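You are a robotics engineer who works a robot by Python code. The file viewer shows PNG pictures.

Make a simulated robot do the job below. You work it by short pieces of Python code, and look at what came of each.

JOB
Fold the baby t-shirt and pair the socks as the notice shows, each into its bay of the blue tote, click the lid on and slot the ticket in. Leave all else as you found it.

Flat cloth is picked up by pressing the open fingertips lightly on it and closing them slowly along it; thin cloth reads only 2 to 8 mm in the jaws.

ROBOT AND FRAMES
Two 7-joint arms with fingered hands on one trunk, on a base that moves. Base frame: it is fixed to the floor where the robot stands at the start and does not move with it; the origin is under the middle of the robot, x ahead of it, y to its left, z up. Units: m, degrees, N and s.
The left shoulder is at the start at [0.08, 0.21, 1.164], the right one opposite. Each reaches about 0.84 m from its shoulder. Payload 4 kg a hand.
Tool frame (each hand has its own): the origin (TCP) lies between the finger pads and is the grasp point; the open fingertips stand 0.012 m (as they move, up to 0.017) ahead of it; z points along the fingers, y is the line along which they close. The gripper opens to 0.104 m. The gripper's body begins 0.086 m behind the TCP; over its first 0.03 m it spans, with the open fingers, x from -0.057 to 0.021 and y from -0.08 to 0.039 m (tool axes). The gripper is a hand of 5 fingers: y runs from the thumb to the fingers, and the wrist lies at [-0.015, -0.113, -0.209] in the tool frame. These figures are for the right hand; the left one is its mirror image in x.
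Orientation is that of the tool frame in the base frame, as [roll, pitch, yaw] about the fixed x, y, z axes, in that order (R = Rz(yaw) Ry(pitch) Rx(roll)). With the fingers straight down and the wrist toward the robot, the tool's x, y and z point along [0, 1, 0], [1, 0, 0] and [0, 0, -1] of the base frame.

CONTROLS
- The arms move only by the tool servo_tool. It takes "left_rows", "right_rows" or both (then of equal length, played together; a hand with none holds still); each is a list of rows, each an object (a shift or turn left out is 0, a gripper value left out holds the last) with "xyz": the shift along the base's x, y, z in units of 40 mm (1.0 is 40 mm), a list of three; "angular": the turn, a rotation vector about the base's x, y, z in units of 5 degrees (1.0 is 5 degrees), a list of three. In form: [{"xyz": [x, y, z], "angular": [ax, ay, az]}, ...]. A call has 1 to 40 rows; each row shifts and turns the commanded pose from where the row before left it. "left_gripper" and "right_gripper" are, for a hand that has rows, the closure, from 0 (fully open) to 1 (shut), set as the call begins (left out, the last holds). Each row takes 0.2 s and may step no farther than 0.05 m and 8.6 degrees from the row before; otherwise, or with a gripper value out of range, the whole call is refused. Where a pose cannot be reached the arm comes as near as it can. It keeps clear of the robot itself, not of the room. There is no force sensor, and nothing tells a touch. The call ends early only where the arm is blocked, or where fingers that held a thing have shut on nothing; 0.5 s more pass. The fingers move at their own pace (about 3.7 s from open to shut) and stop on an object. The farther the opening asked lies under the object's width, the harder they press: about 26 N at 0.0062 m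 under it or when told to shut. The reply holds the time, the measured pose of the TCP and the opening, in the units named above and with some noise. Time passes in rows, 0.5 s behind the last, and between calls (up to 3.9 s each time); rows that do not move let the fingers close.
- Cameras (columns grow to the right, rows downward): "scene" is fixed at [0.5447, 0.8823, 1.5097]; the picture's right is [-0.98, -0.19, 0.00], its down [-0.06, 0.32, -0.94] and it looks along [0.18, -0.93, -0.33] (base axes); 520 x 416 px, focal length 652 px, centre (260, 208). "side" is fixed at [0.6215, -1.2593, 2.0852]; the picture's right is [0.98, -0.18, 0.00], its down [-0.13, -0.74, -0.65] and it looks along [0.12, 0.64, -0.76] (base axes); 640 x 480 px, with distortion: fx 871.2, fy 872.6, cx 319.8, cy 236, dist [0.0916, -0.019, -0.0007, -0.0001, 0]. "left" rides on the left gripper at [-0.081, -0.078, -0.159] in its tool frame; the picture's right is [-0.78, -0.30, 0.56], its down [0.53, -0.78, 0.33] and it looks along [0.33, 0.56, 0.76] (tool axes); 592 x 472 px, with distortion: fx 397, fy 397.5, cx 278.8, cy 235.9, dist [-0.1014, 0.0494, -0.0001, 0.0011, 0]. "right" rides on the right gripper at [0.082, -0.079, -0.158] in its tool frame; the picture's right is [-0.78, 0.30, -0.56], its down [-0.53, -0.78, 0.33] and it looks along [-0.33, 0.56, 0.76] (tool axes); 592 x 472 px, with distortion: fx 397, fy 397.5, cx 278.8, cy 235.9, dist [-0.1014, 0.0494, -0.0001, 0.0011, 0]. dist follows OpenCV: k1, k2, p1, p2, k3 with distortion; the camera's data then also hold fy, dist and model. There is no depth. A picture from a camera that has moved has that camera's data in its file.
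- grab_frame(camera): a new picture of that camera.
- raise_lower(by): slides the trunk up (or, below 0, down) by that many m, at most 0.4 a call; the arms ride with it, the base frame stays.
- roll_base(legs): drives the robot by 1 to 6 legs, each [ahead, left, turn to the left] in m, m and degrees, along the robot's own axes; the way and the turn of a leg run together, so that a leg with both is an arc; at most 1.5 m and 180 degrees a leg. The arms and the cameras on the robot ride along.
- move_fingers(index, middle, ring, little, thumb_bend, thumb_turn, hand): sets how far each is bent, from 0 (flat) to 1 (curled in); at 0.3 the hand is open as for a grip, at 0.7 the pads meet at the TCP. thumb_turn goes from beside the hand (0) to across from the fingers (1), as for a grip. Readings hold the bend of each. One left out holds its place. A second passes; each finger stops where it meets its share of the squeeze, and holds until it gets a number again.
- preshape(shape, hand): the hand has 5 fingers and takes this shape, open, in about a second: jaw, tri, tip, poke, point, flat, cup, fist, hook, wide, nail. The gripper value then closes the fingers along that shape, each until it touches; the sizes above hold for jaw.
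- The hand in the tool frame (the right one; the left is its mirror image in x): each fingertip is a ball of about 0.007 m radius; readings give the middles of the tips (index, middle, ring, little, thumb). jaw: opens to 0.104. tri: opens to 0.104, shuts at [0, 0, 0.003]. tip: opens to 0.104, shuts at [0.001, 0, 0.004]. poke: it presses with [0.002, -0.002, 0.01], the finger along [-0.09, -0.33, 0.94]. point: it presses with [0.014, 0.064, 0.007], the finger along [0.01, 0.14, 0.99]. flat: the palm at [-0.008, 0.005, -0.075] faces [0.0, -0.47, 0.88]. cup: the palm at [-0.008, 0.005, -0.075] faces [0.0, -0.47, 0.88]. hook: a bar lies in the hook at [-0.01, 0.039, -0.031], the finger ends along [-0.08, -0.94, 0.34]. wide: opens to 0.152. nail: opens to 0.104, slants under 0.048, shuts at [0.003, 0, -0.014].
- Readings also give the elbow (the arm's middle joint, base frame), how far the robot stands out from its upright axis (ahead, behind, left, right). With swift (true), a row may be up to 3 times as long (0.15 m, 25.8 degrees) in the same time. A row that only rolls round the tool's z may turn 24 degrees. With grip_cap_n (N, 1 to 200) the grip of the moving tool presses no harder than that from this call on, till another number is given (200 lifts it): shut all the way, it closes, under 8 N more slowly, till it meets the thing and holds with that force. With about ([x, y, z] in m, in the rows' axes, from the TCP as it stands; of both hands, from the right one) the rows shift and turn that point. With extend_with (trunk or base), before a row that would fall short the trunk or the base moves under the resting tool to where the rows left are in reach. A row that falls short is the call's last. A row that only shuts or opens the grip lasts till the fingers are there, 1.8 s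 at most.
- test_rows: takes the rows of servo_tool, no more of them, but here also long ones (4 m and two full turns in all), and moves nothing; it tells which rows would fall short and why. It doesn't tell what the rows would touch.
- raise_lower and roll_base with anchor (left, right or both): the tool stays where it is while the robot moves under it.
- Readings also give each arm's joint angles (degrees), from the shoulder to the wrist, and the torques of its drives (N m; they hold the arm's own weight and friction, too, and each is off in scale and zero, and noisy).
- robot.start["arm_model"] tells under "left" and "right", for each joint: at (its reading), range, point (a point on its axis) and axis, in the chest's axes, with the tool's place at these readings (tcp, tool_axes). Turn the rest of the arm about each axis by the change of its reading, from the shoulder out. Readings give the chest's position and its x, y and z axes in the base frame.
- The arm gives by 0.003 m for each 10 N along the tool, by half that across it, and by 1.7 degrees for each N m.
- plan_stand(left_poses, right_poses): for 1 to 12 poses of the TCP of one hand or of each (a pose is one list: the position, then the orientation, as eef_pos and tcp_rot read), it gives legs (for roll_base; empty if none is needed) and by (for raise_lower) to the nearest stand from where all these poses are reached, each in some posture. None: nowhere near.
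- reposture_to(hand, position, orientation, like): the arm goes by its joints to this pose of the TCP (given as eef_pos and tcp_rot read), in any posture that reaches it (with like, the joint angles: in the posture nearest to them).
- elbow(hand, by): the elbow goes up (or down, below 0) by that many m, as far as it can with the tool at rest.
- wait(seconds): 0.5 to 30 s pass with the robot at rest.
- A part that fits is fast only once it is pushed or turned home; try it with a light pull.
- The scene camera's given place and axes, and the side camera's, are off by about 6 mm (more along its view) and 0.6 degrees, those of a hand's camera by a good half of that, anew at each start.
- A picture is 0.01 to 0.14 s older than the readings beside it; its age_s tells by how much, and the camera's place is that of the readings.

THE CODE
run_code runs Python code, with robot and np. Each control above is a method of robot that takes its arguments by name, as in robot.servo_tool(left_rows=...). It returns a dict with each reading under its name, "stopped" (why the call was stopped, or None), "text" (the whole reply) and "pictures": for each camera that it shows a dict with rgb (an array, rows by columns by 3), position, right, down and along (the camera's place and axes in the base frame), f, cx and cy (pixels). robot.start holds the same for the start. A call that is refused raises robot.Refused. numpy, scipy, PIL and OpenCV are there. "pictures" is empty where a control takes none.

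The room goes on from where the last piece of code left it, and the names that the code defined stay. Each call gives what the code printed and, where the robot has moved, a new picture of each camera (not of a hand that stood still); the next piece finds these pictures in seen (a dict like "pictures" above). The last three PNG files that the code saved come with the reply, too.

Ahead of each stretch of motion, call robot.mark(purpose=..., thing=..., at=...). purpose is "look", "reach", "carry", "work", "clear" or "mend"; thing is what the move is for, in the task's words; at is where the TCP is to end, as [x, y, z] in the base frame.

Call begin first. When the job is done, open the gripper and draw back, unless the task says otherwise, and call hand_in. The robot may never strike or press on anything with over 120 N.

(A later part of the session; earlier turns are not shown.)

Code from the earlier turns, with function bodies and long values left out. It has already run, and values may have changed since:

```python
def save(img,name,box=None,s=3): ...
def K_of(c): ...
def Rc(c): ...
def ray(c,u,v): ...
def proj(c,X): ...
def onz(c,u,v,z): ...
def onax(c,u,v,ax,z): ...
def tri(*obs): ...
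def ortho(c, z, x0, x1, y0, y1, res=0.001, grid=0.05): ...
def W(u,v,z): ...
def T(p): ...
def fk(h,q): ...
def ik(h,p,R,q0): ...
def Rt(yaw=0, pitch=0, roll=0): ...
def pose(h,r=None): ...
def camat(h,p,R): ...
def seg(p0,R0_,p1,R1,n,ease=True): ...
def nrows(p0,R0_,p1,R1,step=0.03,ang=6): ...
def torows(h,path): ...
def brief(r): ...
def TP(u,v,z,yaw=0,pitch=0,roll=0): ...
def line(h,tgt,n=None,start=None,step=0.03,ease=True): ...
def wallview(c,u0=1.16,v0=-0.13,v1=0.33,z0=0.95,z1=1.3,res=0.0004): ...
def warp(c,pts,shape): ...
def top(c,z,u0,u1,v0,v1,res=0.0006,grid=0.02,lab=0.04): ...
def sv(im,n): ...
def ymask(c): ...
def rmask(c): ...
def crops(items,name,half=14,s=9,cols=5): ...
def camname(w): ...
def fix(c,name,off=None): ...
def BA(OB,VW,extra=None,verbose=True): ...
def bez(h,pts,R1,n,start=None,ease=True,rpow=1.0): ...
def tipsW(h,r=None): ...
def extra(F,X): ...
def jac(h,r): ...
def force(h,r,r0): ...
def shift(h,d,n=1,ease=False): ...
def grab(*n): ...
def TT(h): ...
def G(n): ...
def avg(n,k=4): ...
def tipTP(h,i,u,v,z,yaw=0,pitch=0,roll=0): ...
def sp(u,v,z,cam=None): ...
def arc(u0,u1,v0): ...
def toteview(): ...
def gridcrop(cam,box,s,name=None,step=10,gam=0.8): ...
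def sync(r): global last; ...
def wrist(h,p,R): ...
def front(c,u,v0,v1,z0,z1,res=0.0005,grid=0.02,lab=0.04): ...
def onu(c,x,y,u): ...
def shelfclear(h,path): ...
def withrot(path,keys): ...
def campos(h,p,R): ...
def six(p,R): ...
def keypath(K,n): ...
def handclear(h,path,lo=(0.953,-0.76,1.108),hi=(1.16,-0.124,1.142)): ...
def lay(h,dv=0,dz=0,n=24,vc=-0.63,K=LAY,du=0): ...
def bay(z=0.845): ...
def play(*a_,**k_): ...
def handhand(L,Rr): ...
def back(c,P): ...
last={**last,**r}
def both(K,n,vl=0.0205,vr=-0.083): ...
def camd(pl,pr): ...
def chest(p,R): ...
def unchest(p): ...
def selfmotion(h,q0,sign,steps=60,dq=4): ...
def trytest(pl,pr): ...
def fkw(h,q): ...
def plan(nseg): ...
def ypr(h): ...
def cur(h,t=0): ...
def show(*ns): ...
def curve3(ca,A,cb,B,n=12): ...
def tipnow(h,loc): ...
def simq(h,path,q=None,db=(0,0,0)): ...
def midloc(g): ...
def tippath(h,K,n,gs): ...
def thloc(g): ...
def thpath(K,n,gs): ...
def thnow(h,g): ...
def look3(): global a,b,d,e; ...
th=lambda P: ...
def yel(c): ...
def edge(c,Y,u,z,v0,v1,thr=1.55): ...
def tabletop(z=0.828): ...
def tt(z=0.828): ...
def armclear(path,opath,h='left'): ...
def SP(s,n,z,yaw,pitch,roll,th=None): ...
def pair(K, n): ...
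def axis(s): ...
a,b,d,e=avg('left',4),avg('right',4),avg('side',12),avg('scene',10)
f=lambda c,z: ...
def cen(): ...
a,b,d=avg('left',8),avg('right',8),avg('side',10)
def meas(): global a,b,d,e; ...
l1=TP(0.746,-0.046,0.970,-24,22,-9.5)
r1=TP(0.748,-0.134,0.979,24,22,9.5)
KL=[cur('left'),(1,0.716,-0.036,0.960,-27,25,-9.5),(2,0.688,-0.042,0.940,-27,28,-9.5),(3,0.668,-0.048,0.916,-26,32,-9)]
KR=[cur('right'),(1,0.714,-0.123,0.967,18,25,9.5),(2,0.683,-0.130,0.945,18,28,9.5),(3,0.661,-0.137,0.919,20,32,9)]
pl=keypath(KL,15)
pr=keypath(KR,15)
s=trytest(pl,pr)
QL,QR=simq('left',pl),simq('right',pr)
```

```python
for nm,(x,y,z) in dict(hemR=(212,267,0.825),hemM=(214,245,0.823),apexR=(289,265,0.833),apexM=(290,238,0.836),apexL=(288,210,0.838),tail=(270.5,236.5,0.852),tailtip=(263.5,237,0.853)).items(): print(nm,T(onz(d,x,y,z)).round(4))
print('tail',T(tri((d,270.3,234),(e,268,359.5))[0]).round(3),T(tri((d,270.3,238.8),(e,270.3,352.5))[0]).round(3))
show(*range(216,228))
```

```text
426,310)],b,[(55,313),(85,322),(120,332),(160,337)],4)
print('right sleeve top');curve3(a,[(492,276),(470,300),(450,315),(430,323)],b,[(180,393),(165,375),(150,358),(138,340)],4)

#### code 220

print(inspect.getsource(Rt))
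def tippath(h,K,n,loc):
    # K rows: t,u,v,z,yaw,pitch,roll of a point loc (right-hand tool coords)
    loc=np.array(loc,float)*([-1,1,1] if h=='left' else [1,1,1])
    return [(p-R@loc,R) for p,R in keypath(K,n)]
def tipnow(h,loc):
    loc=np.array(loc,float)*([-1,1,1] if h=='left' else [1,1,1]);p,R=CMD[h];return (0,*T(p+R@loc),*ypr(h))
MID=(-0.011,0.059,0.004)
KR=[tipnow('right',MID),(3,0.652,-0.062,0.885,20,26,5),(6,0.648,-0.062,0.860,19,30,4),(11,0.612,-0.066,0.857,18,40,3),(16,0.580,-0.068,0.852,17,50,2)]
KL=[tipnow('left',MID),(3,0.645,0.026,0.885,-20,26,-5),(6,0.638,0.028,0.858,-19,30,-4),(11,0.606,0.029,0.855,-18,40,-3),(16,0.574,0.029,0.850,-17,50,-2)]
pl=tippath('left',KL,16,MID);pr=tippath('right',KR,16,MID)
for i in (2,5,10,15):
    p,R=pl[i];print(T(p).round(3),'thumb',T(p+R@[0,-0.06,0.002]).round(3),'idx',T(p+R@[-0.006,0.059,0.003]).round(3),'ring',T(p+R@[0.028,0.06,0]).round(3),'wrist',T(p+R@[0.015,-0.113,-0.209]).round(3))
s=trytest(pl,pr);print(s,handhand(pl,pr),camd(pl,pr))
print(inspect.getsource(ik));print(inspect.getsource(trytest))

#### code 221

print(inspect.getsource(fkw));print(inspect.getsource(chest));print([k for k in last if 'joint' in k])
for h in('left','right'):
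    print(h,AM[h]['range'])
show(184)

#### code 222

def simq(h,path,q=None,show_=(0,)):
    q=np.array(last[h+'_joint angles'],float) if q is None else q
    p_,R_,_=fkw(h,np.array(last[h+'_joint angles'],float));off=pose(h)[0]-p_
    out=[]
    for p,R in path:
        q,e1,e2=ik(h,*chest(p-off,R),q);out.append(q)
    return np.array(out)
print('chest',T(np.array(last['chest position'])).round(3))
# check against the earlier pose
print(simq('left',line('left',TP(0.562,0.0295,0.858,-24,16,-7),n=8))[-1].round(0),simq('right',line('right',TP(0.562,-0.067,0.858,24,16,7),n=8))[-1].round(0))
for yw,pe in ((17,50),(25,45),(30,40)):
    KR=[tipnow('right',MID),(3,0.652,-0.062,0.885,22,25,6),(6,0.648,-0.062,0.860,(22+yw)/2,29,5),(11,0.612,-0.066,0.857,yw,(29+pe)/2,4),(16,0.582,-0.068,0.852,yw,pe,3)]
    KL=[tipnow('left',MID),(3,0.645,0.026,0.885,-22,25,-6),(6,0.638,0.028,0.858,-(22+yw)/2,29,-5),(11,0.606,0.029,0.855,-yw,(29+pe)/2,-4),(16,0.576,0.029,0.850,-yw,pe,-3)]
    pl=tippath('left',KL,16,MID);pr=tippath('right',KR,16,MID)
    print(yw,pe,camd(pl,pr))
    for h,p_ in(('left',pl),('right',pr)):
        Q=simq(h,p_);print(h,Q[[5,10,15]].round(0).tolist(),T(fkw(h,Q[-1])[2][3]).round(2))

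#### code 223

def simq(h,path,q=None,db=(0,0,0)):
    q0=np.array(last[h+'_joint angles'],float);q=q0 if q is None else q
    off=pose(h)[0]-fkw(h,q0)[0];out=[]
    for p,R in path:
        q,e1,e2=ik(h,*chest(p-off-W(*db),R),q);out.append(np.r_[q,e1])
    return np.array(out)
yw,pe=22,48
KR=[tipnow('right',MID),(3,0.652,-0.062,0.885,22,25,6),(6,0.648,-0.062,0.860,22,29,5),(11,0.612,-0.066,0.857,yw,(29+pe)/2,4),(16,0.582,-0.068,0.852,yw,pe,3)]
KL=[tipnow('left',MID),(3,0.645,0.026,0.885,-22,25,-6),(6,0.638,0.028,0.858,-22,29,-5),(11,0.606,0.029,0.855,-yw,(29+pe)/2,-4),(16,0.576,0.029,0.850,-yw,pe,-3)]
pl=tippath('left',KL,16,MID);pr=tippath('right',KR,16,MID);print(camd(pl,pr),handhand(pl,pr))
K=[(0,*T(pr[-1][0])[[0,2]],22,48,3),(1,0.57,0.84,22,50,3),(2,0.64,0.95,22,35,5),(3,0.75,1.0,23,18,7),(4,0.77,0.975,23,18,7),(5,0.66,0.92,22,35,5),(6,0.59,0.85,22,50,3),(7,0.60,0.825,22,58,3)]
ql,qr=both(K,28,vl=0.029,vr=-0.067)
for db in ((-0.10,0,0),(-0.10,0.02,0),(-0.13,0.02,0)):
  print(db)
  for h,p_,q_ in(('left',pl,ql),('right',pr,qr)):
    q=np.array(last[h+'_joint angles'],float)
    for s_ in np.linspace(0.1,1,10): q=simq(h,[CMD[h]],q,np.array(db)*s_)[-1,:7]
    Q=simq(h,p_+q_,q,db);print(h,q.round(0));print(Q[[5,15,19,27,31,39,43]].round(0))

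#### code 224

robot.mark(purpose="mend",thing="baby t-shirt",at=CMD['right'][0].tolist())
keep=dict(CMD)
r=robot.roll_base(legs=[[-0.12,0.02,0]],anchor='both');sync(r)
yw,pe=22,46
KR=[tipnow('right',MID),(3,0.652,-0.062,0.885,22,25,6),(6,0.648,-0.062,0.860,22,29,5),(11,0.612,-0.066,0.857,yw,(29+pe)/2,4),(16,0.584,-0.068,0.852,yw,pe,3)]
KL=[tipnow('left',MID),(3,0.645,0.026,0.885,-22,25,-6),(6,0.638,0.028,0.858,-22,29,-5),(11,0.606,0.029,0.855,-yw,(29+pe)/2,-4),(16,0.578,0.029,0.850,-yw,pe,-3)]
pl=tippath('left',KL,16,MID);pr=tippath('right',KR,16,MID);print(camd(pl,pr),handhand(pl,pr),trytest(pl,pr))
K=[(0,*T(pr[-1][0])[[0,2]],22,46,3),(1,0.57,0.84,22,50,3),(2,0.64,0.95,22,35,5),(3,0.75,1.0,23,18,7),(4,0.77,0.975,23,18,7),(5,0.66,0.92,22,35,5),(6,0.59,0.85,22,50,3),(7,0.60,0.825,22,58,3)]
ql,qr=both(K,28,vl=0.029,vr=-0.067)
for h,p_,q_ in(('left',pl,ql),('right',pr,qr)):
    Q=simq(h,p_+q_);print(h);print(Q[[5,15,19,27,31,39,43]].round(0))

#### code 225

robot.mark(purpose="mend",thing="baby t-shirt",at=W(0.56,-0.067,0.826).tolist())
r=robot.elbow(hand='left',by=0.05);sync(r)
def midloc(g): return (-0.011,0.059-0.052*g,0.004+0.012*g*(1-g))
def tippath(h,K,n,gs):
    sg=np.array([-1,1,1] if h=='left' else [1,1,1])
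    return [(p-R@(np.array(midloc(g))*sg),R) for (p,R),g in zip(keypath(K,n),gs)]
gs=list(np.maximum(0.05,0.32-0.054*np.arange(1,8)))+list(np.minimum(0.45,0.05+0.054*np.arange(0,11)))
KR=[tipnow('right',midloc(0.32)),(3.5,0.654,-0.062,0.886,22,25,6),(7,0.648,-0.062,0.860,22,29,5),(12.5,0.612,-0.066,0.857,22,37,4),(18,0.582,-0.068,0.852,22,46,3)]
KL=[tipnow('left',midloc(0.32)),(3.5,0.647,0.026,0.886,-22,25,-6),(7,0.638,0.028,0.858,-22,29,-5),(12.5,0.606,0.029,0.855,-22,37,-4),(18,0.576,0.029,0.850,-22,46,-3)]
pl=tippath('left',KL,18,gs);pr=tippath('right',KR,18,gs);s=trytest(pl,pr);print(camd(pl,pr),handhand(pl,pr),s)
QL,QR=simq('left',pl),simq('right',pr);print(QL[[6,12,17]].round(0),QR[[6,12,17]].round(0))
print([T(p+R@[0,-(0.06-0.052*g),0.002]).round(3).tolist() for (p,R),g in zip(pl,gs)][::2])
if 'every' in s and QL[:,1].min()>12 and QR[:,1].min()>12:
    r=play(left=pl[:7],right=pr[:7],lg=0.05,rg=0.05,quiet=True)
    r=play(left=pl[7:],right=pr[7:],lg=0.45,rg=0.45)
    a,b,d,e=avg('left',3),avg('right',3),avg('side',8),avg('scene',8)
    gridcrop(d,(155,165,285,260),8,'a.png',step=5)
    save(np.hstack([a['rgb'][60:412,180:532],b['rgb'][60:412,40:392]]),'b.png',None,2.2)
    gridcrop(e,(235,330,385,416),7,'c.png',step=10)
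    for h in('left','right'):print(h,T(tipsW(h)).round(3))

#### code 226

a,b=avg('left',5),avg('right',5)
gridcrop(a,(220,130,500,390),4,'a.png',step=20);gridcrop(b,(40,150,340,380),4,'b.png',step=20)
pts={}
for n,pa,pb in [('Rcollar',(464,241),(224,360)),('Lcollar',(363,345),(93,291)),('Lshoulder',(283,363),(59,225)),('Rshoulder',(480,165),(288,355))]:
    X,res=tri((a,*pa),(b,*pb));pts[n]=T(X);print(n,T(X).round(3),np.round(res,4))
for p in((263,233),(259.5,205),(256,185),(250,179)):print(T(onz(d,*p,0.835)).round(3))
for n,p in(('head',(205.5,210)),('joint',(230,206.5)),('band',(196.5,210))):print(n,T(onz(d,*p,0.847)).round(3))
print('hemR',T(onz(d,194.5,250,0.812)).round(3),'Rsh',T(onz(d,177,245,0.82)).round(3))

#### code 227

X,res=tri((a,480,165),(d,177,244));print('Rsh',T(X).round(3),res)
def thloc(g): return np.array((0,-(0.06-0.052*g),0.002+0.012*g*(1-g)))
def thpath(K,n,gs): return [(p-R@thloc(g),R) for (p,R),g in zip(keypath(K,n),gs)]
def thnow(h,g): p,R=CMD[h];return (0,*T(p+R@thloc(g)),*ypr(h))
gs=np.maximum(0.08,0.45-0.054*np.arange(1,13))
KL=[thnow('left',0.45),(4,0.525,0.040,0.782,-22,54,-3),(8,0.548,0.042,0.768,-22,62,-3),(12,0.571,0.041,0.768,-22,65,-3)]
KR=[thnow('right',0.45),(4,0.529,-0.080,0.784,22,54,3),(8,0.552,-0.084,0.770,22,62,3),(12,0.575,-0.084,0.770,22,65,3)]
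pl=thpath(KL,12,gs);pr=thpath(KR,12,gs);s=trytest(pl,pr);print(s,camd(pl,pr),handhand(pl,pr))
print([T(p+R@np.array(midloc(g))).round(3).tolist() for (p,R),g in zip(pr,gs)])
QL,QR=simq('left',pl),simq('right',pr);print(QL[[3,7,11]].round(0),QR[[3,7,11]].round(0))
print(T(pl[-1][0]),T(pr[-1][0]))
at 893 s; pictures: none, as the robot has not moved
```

```python
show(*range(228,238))
for nm,(x,y,z) in dict(hemR=(212,267,0.825),hemM=(214,245,0.823),apexR=(289,265,0.833),apexM=(290,238,0.836),apexL=(288,210,0.838),tail=(270.5,236.5,0.852),tailtip=(263.5,237,0.853)).items(): print(nm,T(onz(d,x,y,z)).round(4))
print('tail',T(tri((d,270.3,234),(e,268,359.5))[0]).round(3),T(tri((d,270.3,238.8),(e,270.3,352.5))[0]).round(3))
```

```text
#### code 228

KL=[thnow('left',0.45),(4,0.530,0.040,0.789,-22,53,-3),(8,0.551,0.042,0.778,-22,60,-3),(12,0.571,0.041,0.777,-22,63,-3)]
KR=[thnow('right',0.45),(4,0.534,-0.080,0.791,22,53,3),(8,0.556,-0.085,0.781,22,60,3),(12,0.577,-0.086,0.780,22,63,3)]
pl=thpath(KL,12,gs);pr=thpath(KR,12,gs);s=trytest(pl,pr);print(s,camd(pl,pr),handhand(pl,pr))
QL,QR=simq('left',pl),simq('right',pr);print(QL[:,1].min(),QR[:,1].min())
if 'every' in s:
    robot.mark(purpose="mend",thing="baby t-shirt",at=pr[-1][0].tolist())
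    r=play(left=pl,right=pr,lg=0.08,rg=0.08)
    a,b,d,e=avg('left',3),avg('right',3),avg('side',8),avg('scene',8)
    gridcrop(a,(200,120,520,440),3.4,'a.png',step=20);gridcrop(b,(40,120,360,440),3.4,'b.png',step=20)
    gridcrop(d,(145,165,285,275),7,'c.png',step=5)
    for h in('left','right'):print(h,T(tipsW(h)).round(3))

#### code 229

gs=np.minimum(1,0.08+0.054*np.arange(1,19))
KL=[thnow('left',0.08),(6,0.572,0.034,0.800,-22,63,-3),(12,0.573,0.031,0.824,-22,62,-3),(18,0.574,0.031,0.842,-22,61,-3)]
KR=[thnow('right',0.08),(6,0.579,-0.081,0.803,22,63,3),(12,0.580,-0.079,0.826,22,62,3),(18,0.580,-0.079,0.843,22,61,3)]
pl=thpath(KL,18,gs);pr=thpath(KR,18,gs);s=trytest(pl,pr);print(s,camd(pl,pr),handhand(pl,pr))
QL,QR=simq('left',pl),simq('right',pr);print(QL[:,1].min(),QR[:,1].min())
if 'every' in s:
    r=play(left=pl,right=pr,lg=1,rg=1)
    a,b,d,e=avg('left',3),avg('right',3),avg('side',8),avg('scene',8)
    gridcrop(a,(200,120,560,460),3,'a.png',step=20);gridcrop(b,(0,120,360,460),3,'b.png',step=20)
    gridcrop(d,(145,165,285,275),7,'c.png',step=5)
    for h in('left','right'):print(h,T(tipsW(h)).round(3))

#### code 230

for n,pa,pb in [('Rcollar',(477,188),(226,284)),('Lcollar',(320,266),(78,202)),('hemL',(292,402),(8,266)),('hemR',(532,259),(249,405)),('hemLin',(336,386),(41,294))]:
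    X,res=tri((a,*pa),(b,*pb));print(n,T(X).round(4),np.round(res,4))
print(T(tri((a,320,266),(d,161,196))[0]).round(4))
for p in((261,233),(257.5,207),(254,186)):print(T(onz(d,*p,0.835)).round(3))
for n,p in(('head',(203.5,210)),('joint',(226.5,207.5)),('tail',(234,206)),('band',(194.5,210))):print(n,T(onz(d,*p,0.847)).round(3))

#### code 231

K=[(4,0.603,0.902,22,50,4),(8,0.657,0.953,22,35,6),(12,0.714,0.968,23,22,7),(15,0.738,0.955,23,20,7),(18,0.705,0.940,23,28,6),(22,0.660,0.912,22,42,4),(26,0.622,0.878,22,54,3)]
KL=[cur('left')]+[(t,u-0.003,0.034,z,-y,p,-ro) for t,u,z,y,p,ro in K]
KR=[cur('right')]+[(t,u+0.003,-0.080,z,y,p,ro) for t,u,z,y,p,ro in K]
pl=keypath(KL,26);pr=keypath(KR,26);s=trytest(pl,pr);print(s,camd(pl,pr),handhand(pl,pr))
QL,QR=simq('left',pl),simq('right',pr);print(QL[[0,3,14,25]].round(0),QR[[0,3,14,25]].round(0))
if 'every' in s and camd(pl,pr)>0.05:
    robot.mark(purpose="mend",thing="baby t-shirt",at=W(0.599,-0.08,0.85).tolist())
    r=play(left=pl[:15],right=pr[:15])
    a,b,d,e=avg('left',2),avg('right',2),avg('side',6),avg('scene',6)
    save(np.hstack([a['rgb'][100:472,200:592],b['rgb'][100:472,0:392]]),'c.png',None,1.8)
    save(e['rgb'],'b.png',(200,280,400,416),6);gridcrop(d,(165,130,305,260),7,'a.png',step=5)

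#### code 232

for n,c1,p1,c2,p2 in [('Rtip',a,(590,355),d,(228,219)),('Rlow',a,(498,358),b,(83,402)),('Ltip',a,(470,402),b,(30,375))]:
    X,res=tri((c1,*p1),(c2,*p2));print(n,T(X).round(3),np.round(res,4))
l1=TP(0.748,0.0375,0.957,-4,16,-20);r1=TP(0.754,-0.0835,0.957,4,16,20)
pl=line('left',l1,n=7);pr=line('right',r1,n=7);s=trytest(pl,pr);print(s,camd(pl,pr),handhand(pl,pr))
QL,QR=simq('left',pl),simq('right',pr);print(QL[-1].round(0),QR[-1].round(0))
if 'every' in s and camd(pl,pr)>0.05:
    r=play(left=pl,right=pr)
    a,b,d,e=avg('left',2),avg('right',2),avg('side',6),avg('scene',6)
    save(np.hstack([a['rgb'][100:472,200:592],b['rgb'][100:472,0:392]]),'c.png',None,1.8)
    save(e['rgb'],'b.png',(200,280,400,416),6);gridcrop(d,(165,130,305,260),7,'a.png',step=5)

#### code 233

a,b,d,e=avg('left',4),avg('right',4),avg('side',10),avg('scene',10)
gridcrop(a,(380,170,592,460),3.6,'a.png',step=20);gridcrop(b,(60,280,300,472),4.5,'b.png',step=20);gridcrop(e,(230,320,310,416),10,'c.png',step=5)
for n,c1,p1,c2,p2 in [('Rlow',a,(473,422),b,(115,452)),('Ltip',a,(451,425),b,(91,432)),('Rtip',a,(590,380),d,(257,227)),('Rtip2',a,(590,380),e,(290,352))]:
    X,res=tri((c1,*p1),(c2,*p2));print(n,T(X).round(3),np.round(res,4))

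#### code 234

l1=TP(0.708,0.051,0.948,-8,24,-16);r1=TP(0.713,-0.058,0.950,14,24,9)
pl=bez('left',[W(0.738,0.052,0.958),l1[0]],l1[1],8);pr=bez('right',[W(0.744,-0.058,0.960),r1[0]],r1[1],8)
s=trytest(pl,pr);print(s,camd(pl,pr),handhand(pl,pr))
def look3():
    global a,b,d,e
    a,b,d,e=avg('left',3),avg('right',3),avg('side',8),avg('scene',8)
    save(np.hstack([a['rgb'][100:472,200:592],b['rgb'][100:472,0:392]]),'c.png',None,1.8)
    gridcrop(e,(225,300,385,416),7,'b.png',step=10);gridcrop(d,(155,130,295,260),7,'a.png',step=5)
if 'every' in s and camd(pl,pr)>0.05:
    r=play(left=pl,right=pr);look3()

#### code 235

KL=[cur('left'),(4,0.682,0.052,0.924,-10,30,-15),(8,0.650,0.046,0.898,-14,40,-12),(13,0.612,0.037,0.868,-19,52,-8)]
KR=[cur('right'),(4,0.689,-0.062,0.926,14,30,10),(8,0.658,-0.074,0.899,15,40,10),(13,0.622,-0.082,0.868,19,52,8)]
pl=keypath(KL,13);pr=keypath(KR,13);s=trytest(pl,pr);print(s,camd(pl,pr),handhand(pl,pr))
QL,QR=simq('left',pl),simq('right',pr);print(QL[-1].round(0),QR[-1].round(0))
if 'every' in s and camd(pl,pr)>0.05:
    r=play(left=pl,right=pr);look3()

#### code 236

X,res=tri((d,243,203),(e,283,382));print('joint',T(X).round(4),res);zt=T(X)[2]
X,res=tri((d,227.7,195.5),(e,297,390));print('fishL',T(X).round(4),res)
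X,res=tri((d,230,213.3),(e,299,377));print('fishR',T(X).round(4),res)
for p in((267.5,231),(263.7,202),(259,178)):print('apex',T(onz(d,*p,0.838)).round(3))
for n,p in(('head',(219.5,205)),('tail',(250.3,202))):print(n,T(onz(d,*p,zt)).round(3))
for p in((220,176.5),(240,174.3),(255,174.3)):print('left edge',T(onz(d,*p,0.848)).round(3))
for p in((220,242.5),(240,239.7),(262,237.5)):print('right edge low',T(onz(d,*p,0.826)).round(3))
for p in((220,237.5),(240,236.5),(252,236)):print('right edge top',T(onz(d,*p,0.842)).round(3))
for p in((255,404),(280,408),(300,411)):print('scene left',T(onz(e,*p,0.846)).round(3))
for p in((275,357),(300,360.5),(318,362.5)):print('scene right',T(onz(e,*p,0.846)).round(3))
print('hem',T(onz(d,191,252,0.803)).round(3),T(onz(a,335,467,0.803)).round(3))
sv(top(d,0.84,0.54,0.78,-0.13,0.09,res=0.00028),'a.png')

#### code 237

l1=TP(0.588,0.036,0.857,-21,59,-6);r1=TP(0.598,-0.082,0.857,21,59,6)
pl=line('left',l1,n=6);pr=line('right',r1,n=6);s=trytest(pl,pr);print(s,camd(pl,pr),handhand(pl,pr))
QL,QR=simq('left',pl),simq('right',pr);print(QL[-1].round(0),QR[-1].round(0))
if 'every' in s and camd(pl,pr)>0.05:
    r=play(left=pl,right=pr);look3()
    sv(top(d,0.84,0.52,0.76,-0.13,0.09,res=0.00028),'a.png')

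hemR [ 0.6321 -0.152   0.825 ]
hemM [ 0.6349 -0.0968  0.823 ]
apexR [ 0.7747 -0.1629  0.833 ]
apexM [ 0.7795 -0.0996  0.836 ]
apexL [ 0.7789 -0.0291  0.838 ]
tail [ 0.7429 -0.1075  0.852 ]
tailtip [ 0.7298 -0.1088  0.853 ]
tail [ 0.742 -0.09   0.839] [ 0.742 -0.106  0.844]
at 893 s; pictures: none, as the robot has not moved
```

```python
robot.mark(purpose="work",thing="baby t-shirt",at=W(0.64,-0.137,0.864).tolist())
r=robot.roll_base(legs=[[-0.085,-0.035,0]],anchor='both');sync(r)
KL=[cur('left'),(1,0.655,-0.049,0.890,-24,37,-8),(2,0.646,-0.049,0.864,-23,42,-6)]
KR=[cur('right'),(1,0.647,-0.138,0.891,21,37,8),(2,0.638,-0.139,0.864,22,42,6)]
pl=keypath(KL,8);pr=keypath(KR,8)
s=trytest(pl,pr);QL,QR=simq('left',pl),simq('right',pr);print(s,handhand(pl,pr),camd(pl,pr),QL[-1].round(0),QR[-1].round(0))
def meas():
    global a,b,d,e
    a,b,d,e=avg('left',3),avg('right',3),avg('side',10),avg('scene',8)
    gridcrop(d,(160,180,300,285),7.5,'a.png',step=5)
    gridcrop(e,(225,315,385,416),7,'b.png',step=10)
    save(np.hstack([a['rgb'][100:472,200:592],b['rgb'][100:472,0:392]]),'c.png',None,1.8)
if 'every' in s and camd(pl,pr)>=0.05 and QR[:,1].min()>10 and QL[:,1].min()>10:
    r=play(left=pl,right=pr);meas()
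```

```text
t=895.7 stopped=None
 left T=[ 0.6683 -0.0479  0.9157] cmd=[ 0.6683 -0.0479  0.9157] gap=0.0 elbowT=[0.287 0.29  1.038] q=[31.6, 71.4, -87.3, 74.5, 37.0, -22.5, 46.7]
 right T=[ 0.6609 -0.1367  0.92  ] cmd=[ 0.6609 -0.1367  0.92  ] gap=0.0 elbowT=[ 0.25  -0.416  0.94 ] q=[27.3, 51.4, -60.4, 79.9, 26.4, -38.0, 28.6]
base [-0.0254 -0.0799  0.    ] -6.5 [-0.51, 0.33]
every row is in reach 0.022 0.079 [ 33.  44. -73.  79.  -1. -19.  50.   0.] [ 33.  35. -62.  81.  12. -20.  25.   0.]
t=897.9 stopped=None
 left T=[ 0.6464 -0.0493  0.8635] cmd=[ 0.646 -0.049  0.864] gap=0.0 elbowT=[0.214 0.248 0.912] q=[32.6, 43.1, -72.6, 78.1, -1.6, -18.5, 49.2]
 right T=[ 0.6379 -0.139   0.8636] cmd=[ 0.638 -0.139  0.864] gap=0.0 elbowT=[ 0.184 -0.398  0.884] q=[32.5, 34.9, -62.1, 81.1, 12.3, -19.5, 24.6]
at 898 s; pictures: scene, right, left, side, a.png, b.png, c.png
```

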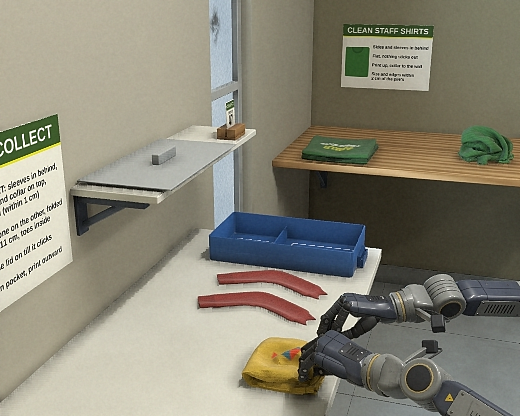

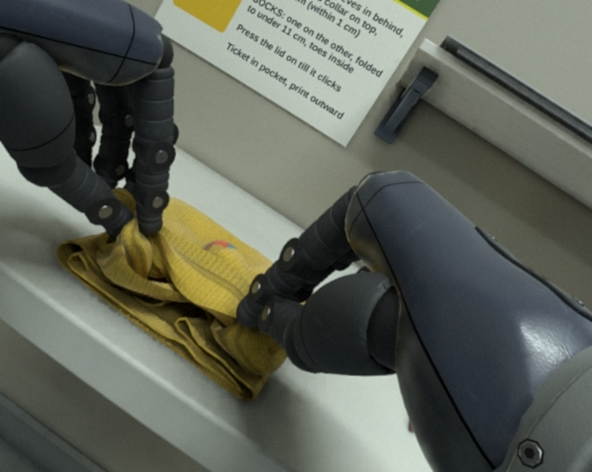

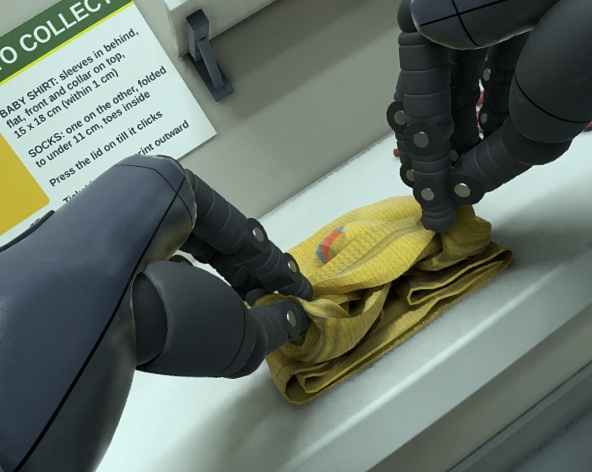

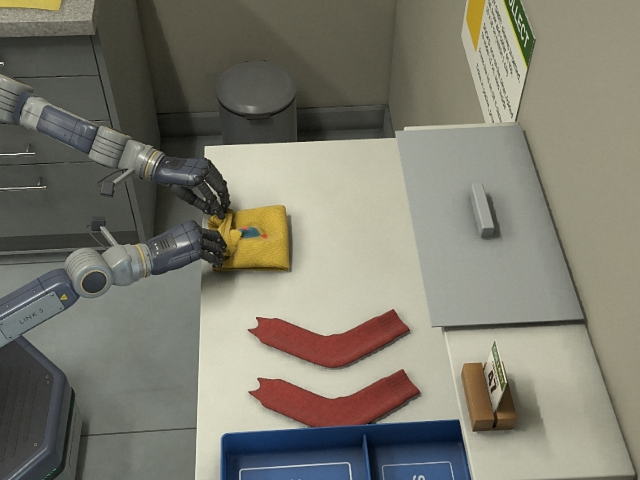

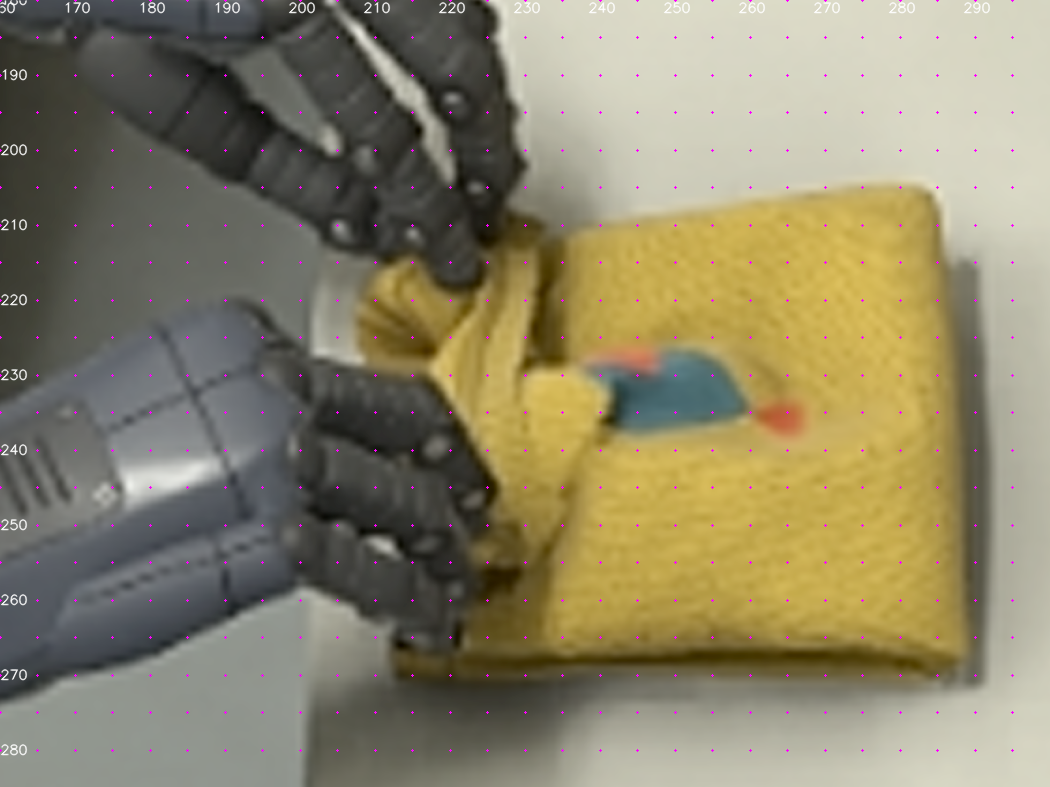

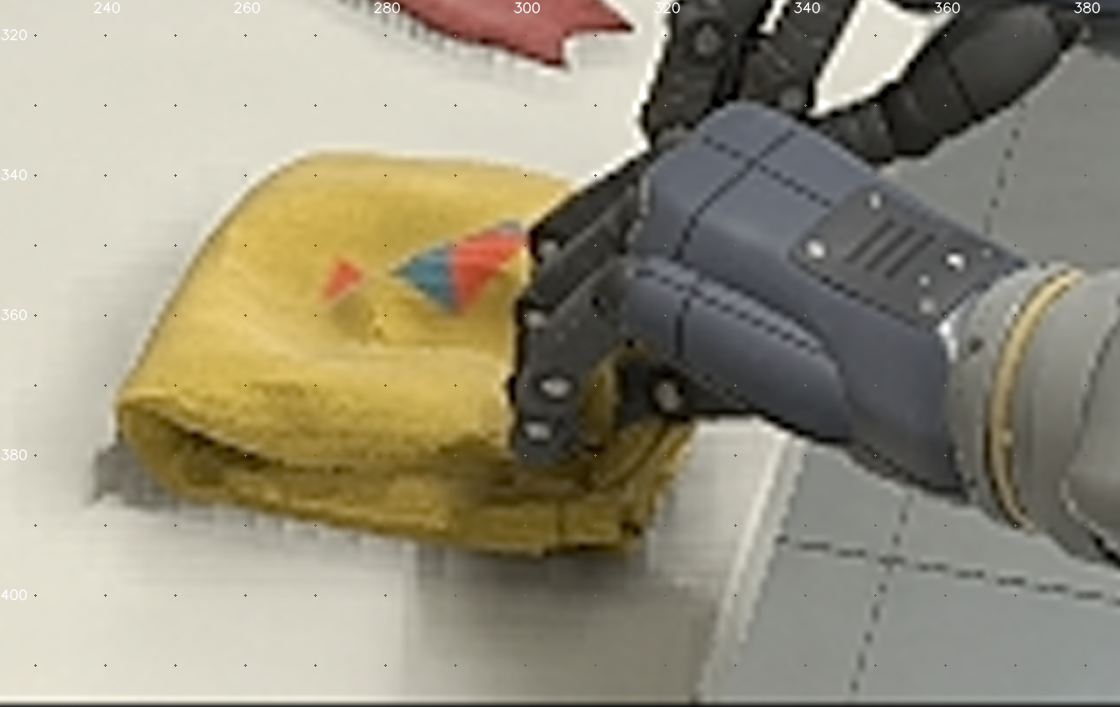

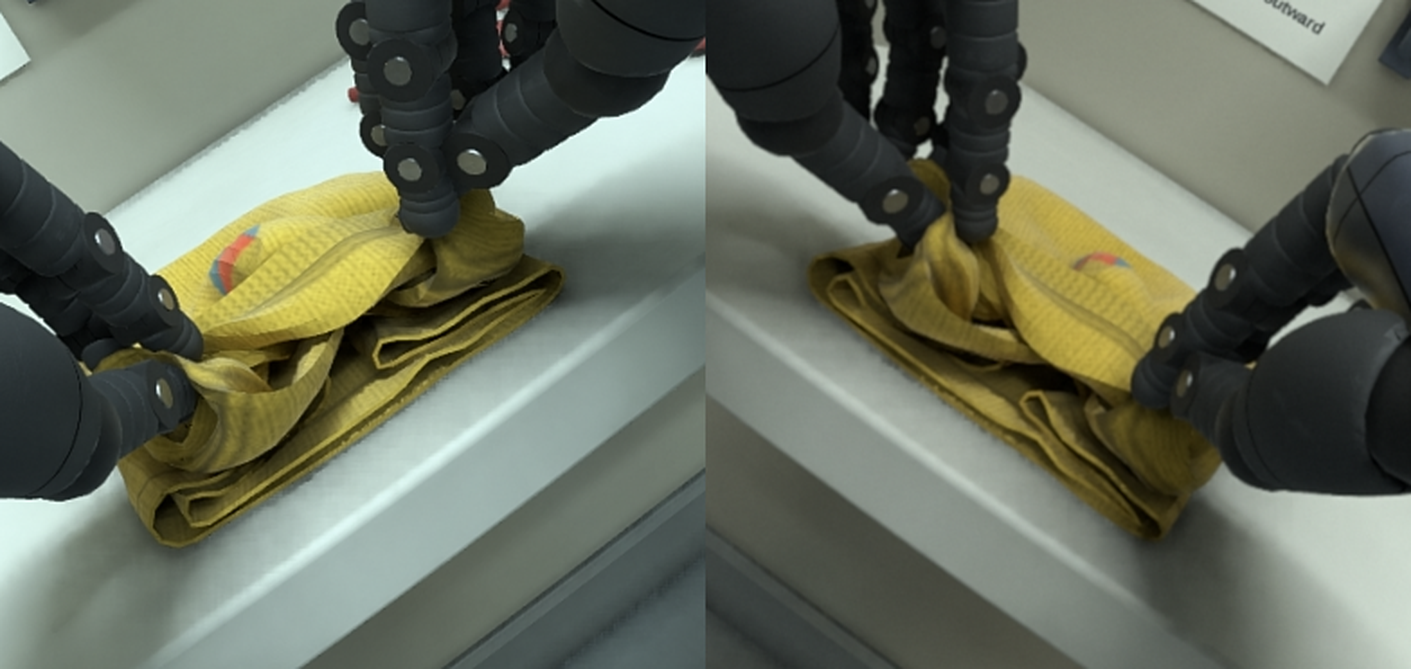

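```python
print(np.round(thnow('left',1),3),np.round(thnow('right',1),3))
gs=np.maximum(0.62,1-0.054*np.arange(1,11))
KL=[thnow('left',1),(4,0.631,-0.044,0.856,-23,42,-6),(7,0.618,-0.041,0.862,-23,39,-6),(10,0.622,-0.041,0.885,-24,32,-7)]
KR=[thnow('right',1),(4,0.623,-0.144,0.856,22,42,6),(7,0.610,-0.147,0.862,22,39,6),(10,0.616,-0.147,0.885,23,32,7)]
pl=thpath(KL,10,gs);pr=thpath(KR,10,gs)
(lh,),(rh,)=pair([(0,0.712,-0.094,0,0.094,0.890,25,11,7)],1)
(lp,),(rp,)=pair([(0,0.715,-0.094,0,0.094,0.834,25,10,7)],1)
pl2=bez('left',[W(0.675,-0.047,0.915),lh[0]],lh[1],8,start=pl[-1]);pr2=bez('right',[W(0.672,-0.141,0.915),rh[0]],rh[1],8,start=pr[-1])
PL,PR=pl+pl2+[lp],pr+pr2+[rp]
s=trytest(PL,PR);QL,QR=simq('left',PL),simq('right',PR);print(s,handhand(PL,PR),camd(PL,PR),QL[-1].round(0),QR[-1].round(0),QL[:,1].min(),QR[:,1].min())
if 'every' in s and camd(PL,PR)>=0.05 and QR[:,1].min()>10 and QL[:,1].min()>10:
    robot.mark(purpose="clear",thing="baby t-shirt",at=pr[-1][0].tolist())
    r=play(left=pl,right=pr,lg=0.62,rg=0.62,quiet=True)
    robot.mark(purpose="reach",thing="baby t-shirt",at=rp[0].tolist())
    r=play(left=pl2,right=pr2,lg=0.84,rg=0.84);meas()
    f=lambda c,z:top(c,z,0.58,0.80,-0.20,0.01,res=0.0003)
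    sv(np.hstack([f(a,0.845),f(b,0.845)]),'c.png')
```

```text
[  0.      0.641  -0.048   0.857 -23.     42.     -6.   ] [ 0.     0.633 -0.14   0.857 22.    42.     6.   ]
every row is in reach 0.011 0.067 [ 11.  73. -78.  37.  78. -37.  -0.   0.] [ 10.  67. -59.  38.  63. -43.  -6.   0.] 43.57781733099105 35.27501868026694
t=902.5 stopped=None
 left T=[ 0.7122 -0.0474  0.8904] cmd=[ 0.712 -0.047  0.89 ] gap=0.0146 elbowT=[0.338 0.219 1.091] q=[14.6, 81.9, -87.5, 44.9, 83.2, -37.3, 7.9]
 right T=[ 0.7121 -0.1412  0.8902] cmd=[ 0.712 -0.141  0.89 ] gap=0.0159 elbowT=[ 0.325 -0.38   1.032] q=[13.9, 71.8, -61.6, 45.4, 63.5, -47.5, 1.0]
at 903 s; pictures: scene, right, left, side, a.png, b.png, c.png
```

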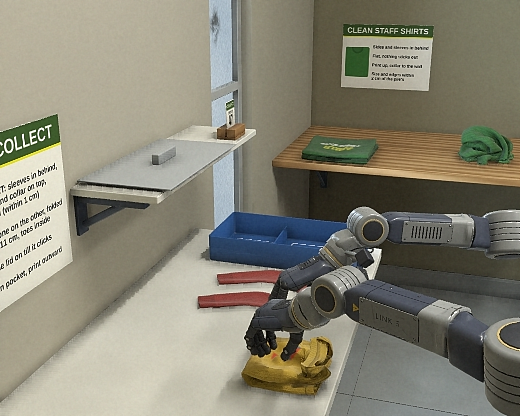

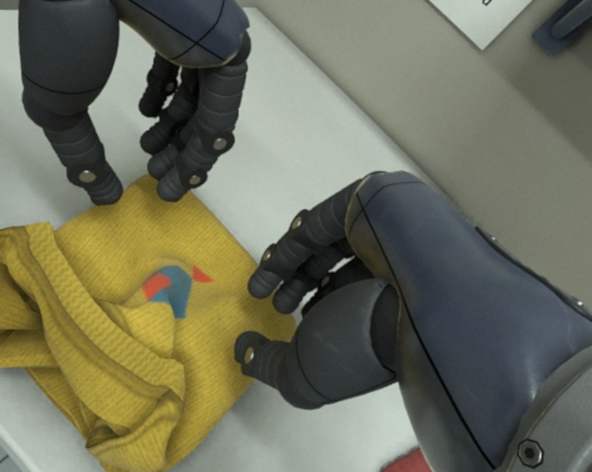

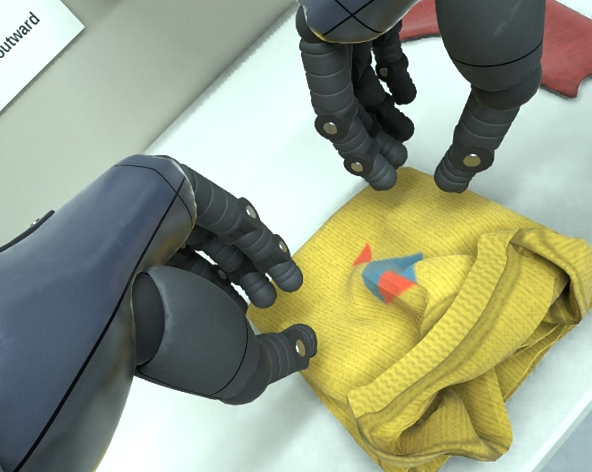

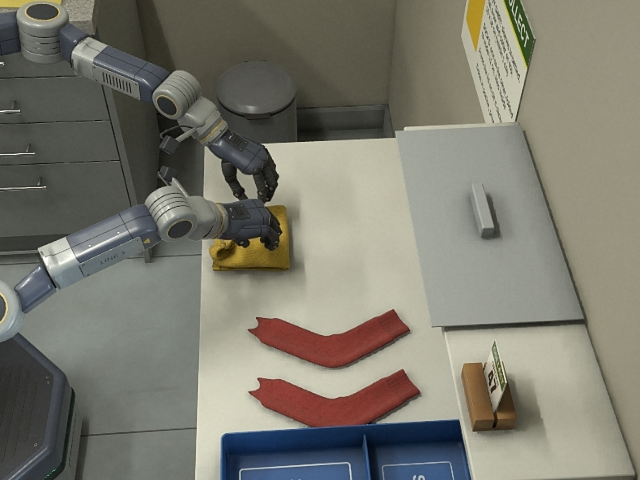

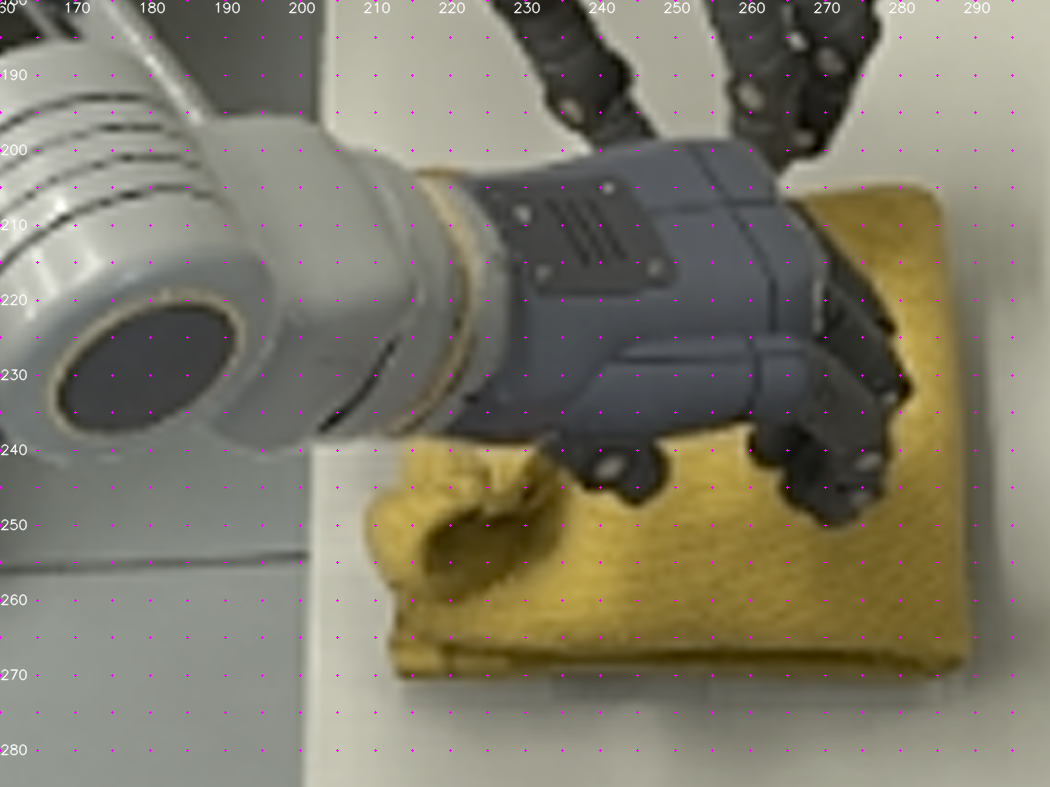

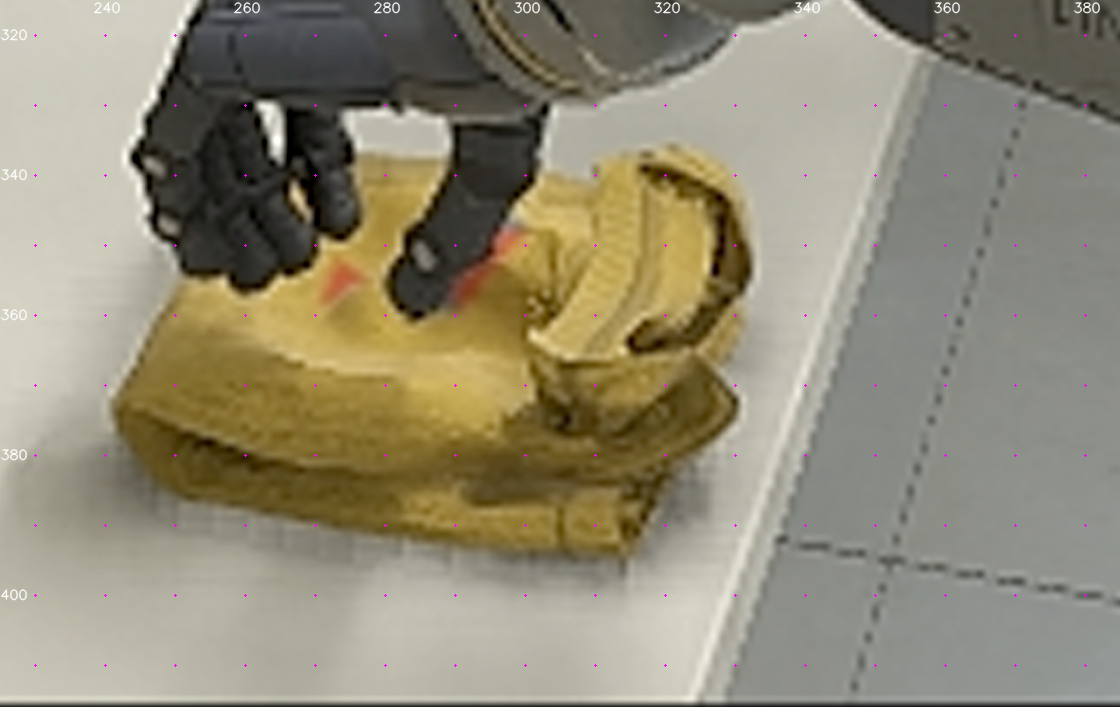

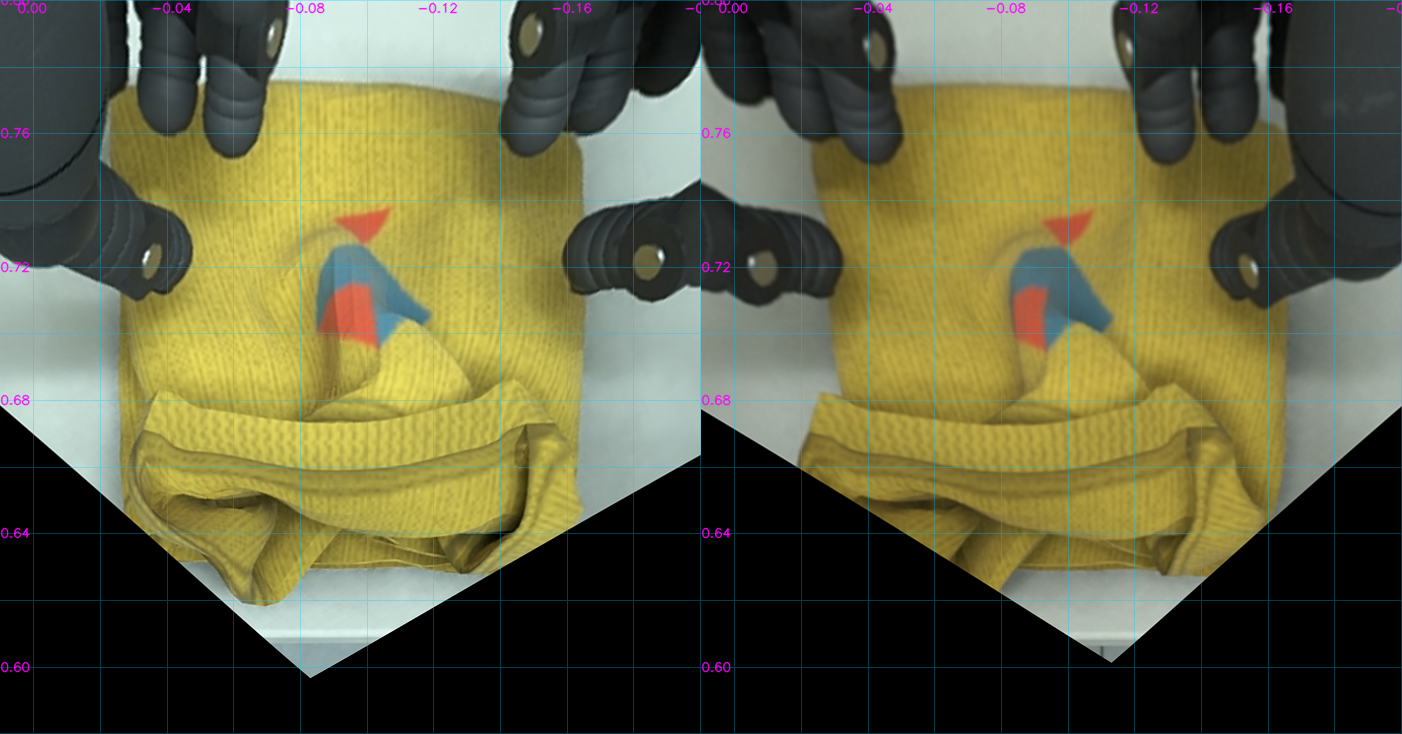

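```python
ref=dict(last)
K=[cen(),(4,0.716,-0.094,0,0.092,0.850,25,9,7),(6,0.716,-0.094,0,0.092,0.838,25,9,7)]
pl,pr=pair(K,6)
K2=[(0,0.716,-0.094,0,0.092,0.838,25,9,7),(1,0.669,-0.094,1.0,0.092,0.838,25,9,7)]
(le,),(re,)=pair(K2,1)
pl2=line('left',le,n=8,start=pl[-1]);pr2=line('right',re,n=8,start=pr[-1])
PL,PR=pl+pl2,pr+pr2
s=trytest(PL,PR);print(s,handhand(PL,PR),camd(PL,PR))
if 'every' in s and camd(PL,PR)>=0.05:
    r=play(left=pl,right=pr)
    for h in('left','right'):print(h,force(h,r,ref).round(1))
    robot.mark(purpose="work",thing="baby t-shirt",at=re[0].tolist())
    r=play(left=pl2,right=pr2);meas()
```

```text
every row is in reach 0.007 0.064
t=904.2 stopped=None
 left T=[ 0.7166 -0.0484  0.841 ] cmd=[ 0.716 -0.048  0.838] gap=0.0159 elbowT=[0.339 0.196 1.065] q=[10.2, 76.8, -85.1, 36.0, 84.9, -35.7, 0.4]
 right T=[ 0.7159 -0.14    0.8405] cmd=[ 0.716 -0.14   0.838] gap=0.0159 elbowT=[ 0.325 -0.362  1.021] q=[10.3, 69.5, -62.3, 37.0, 66.4, -43.2, -4.6]
left [1.8 0.2 2.5]
right [-1.5 -1.6  5.5]
t=906.3 stopped=None
 left T=[ 0.6694 -0.0493  0.8409] cmd=[ 0.6682 -0.048   0.838 ] gap=0.0165 elbowT=[0.325 0.241 1.074] q=[19.6, 78.1, -93.5, 56.0, 73.0, -34.1, 22.1]
 right T=[ 0.6695 -0.1399  0.8393] cmd=[ 0.6698 -0.14    0.838 ] gap=0.0157 elbowT=[ 0.302 -0.402  1.001] q=[19.4, 65.0, -67.2, 55.5, 59.3, -46.3, 6.3]
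at 907 s; pictures: scene, right, left, side, a.png, b.png, c.png
```

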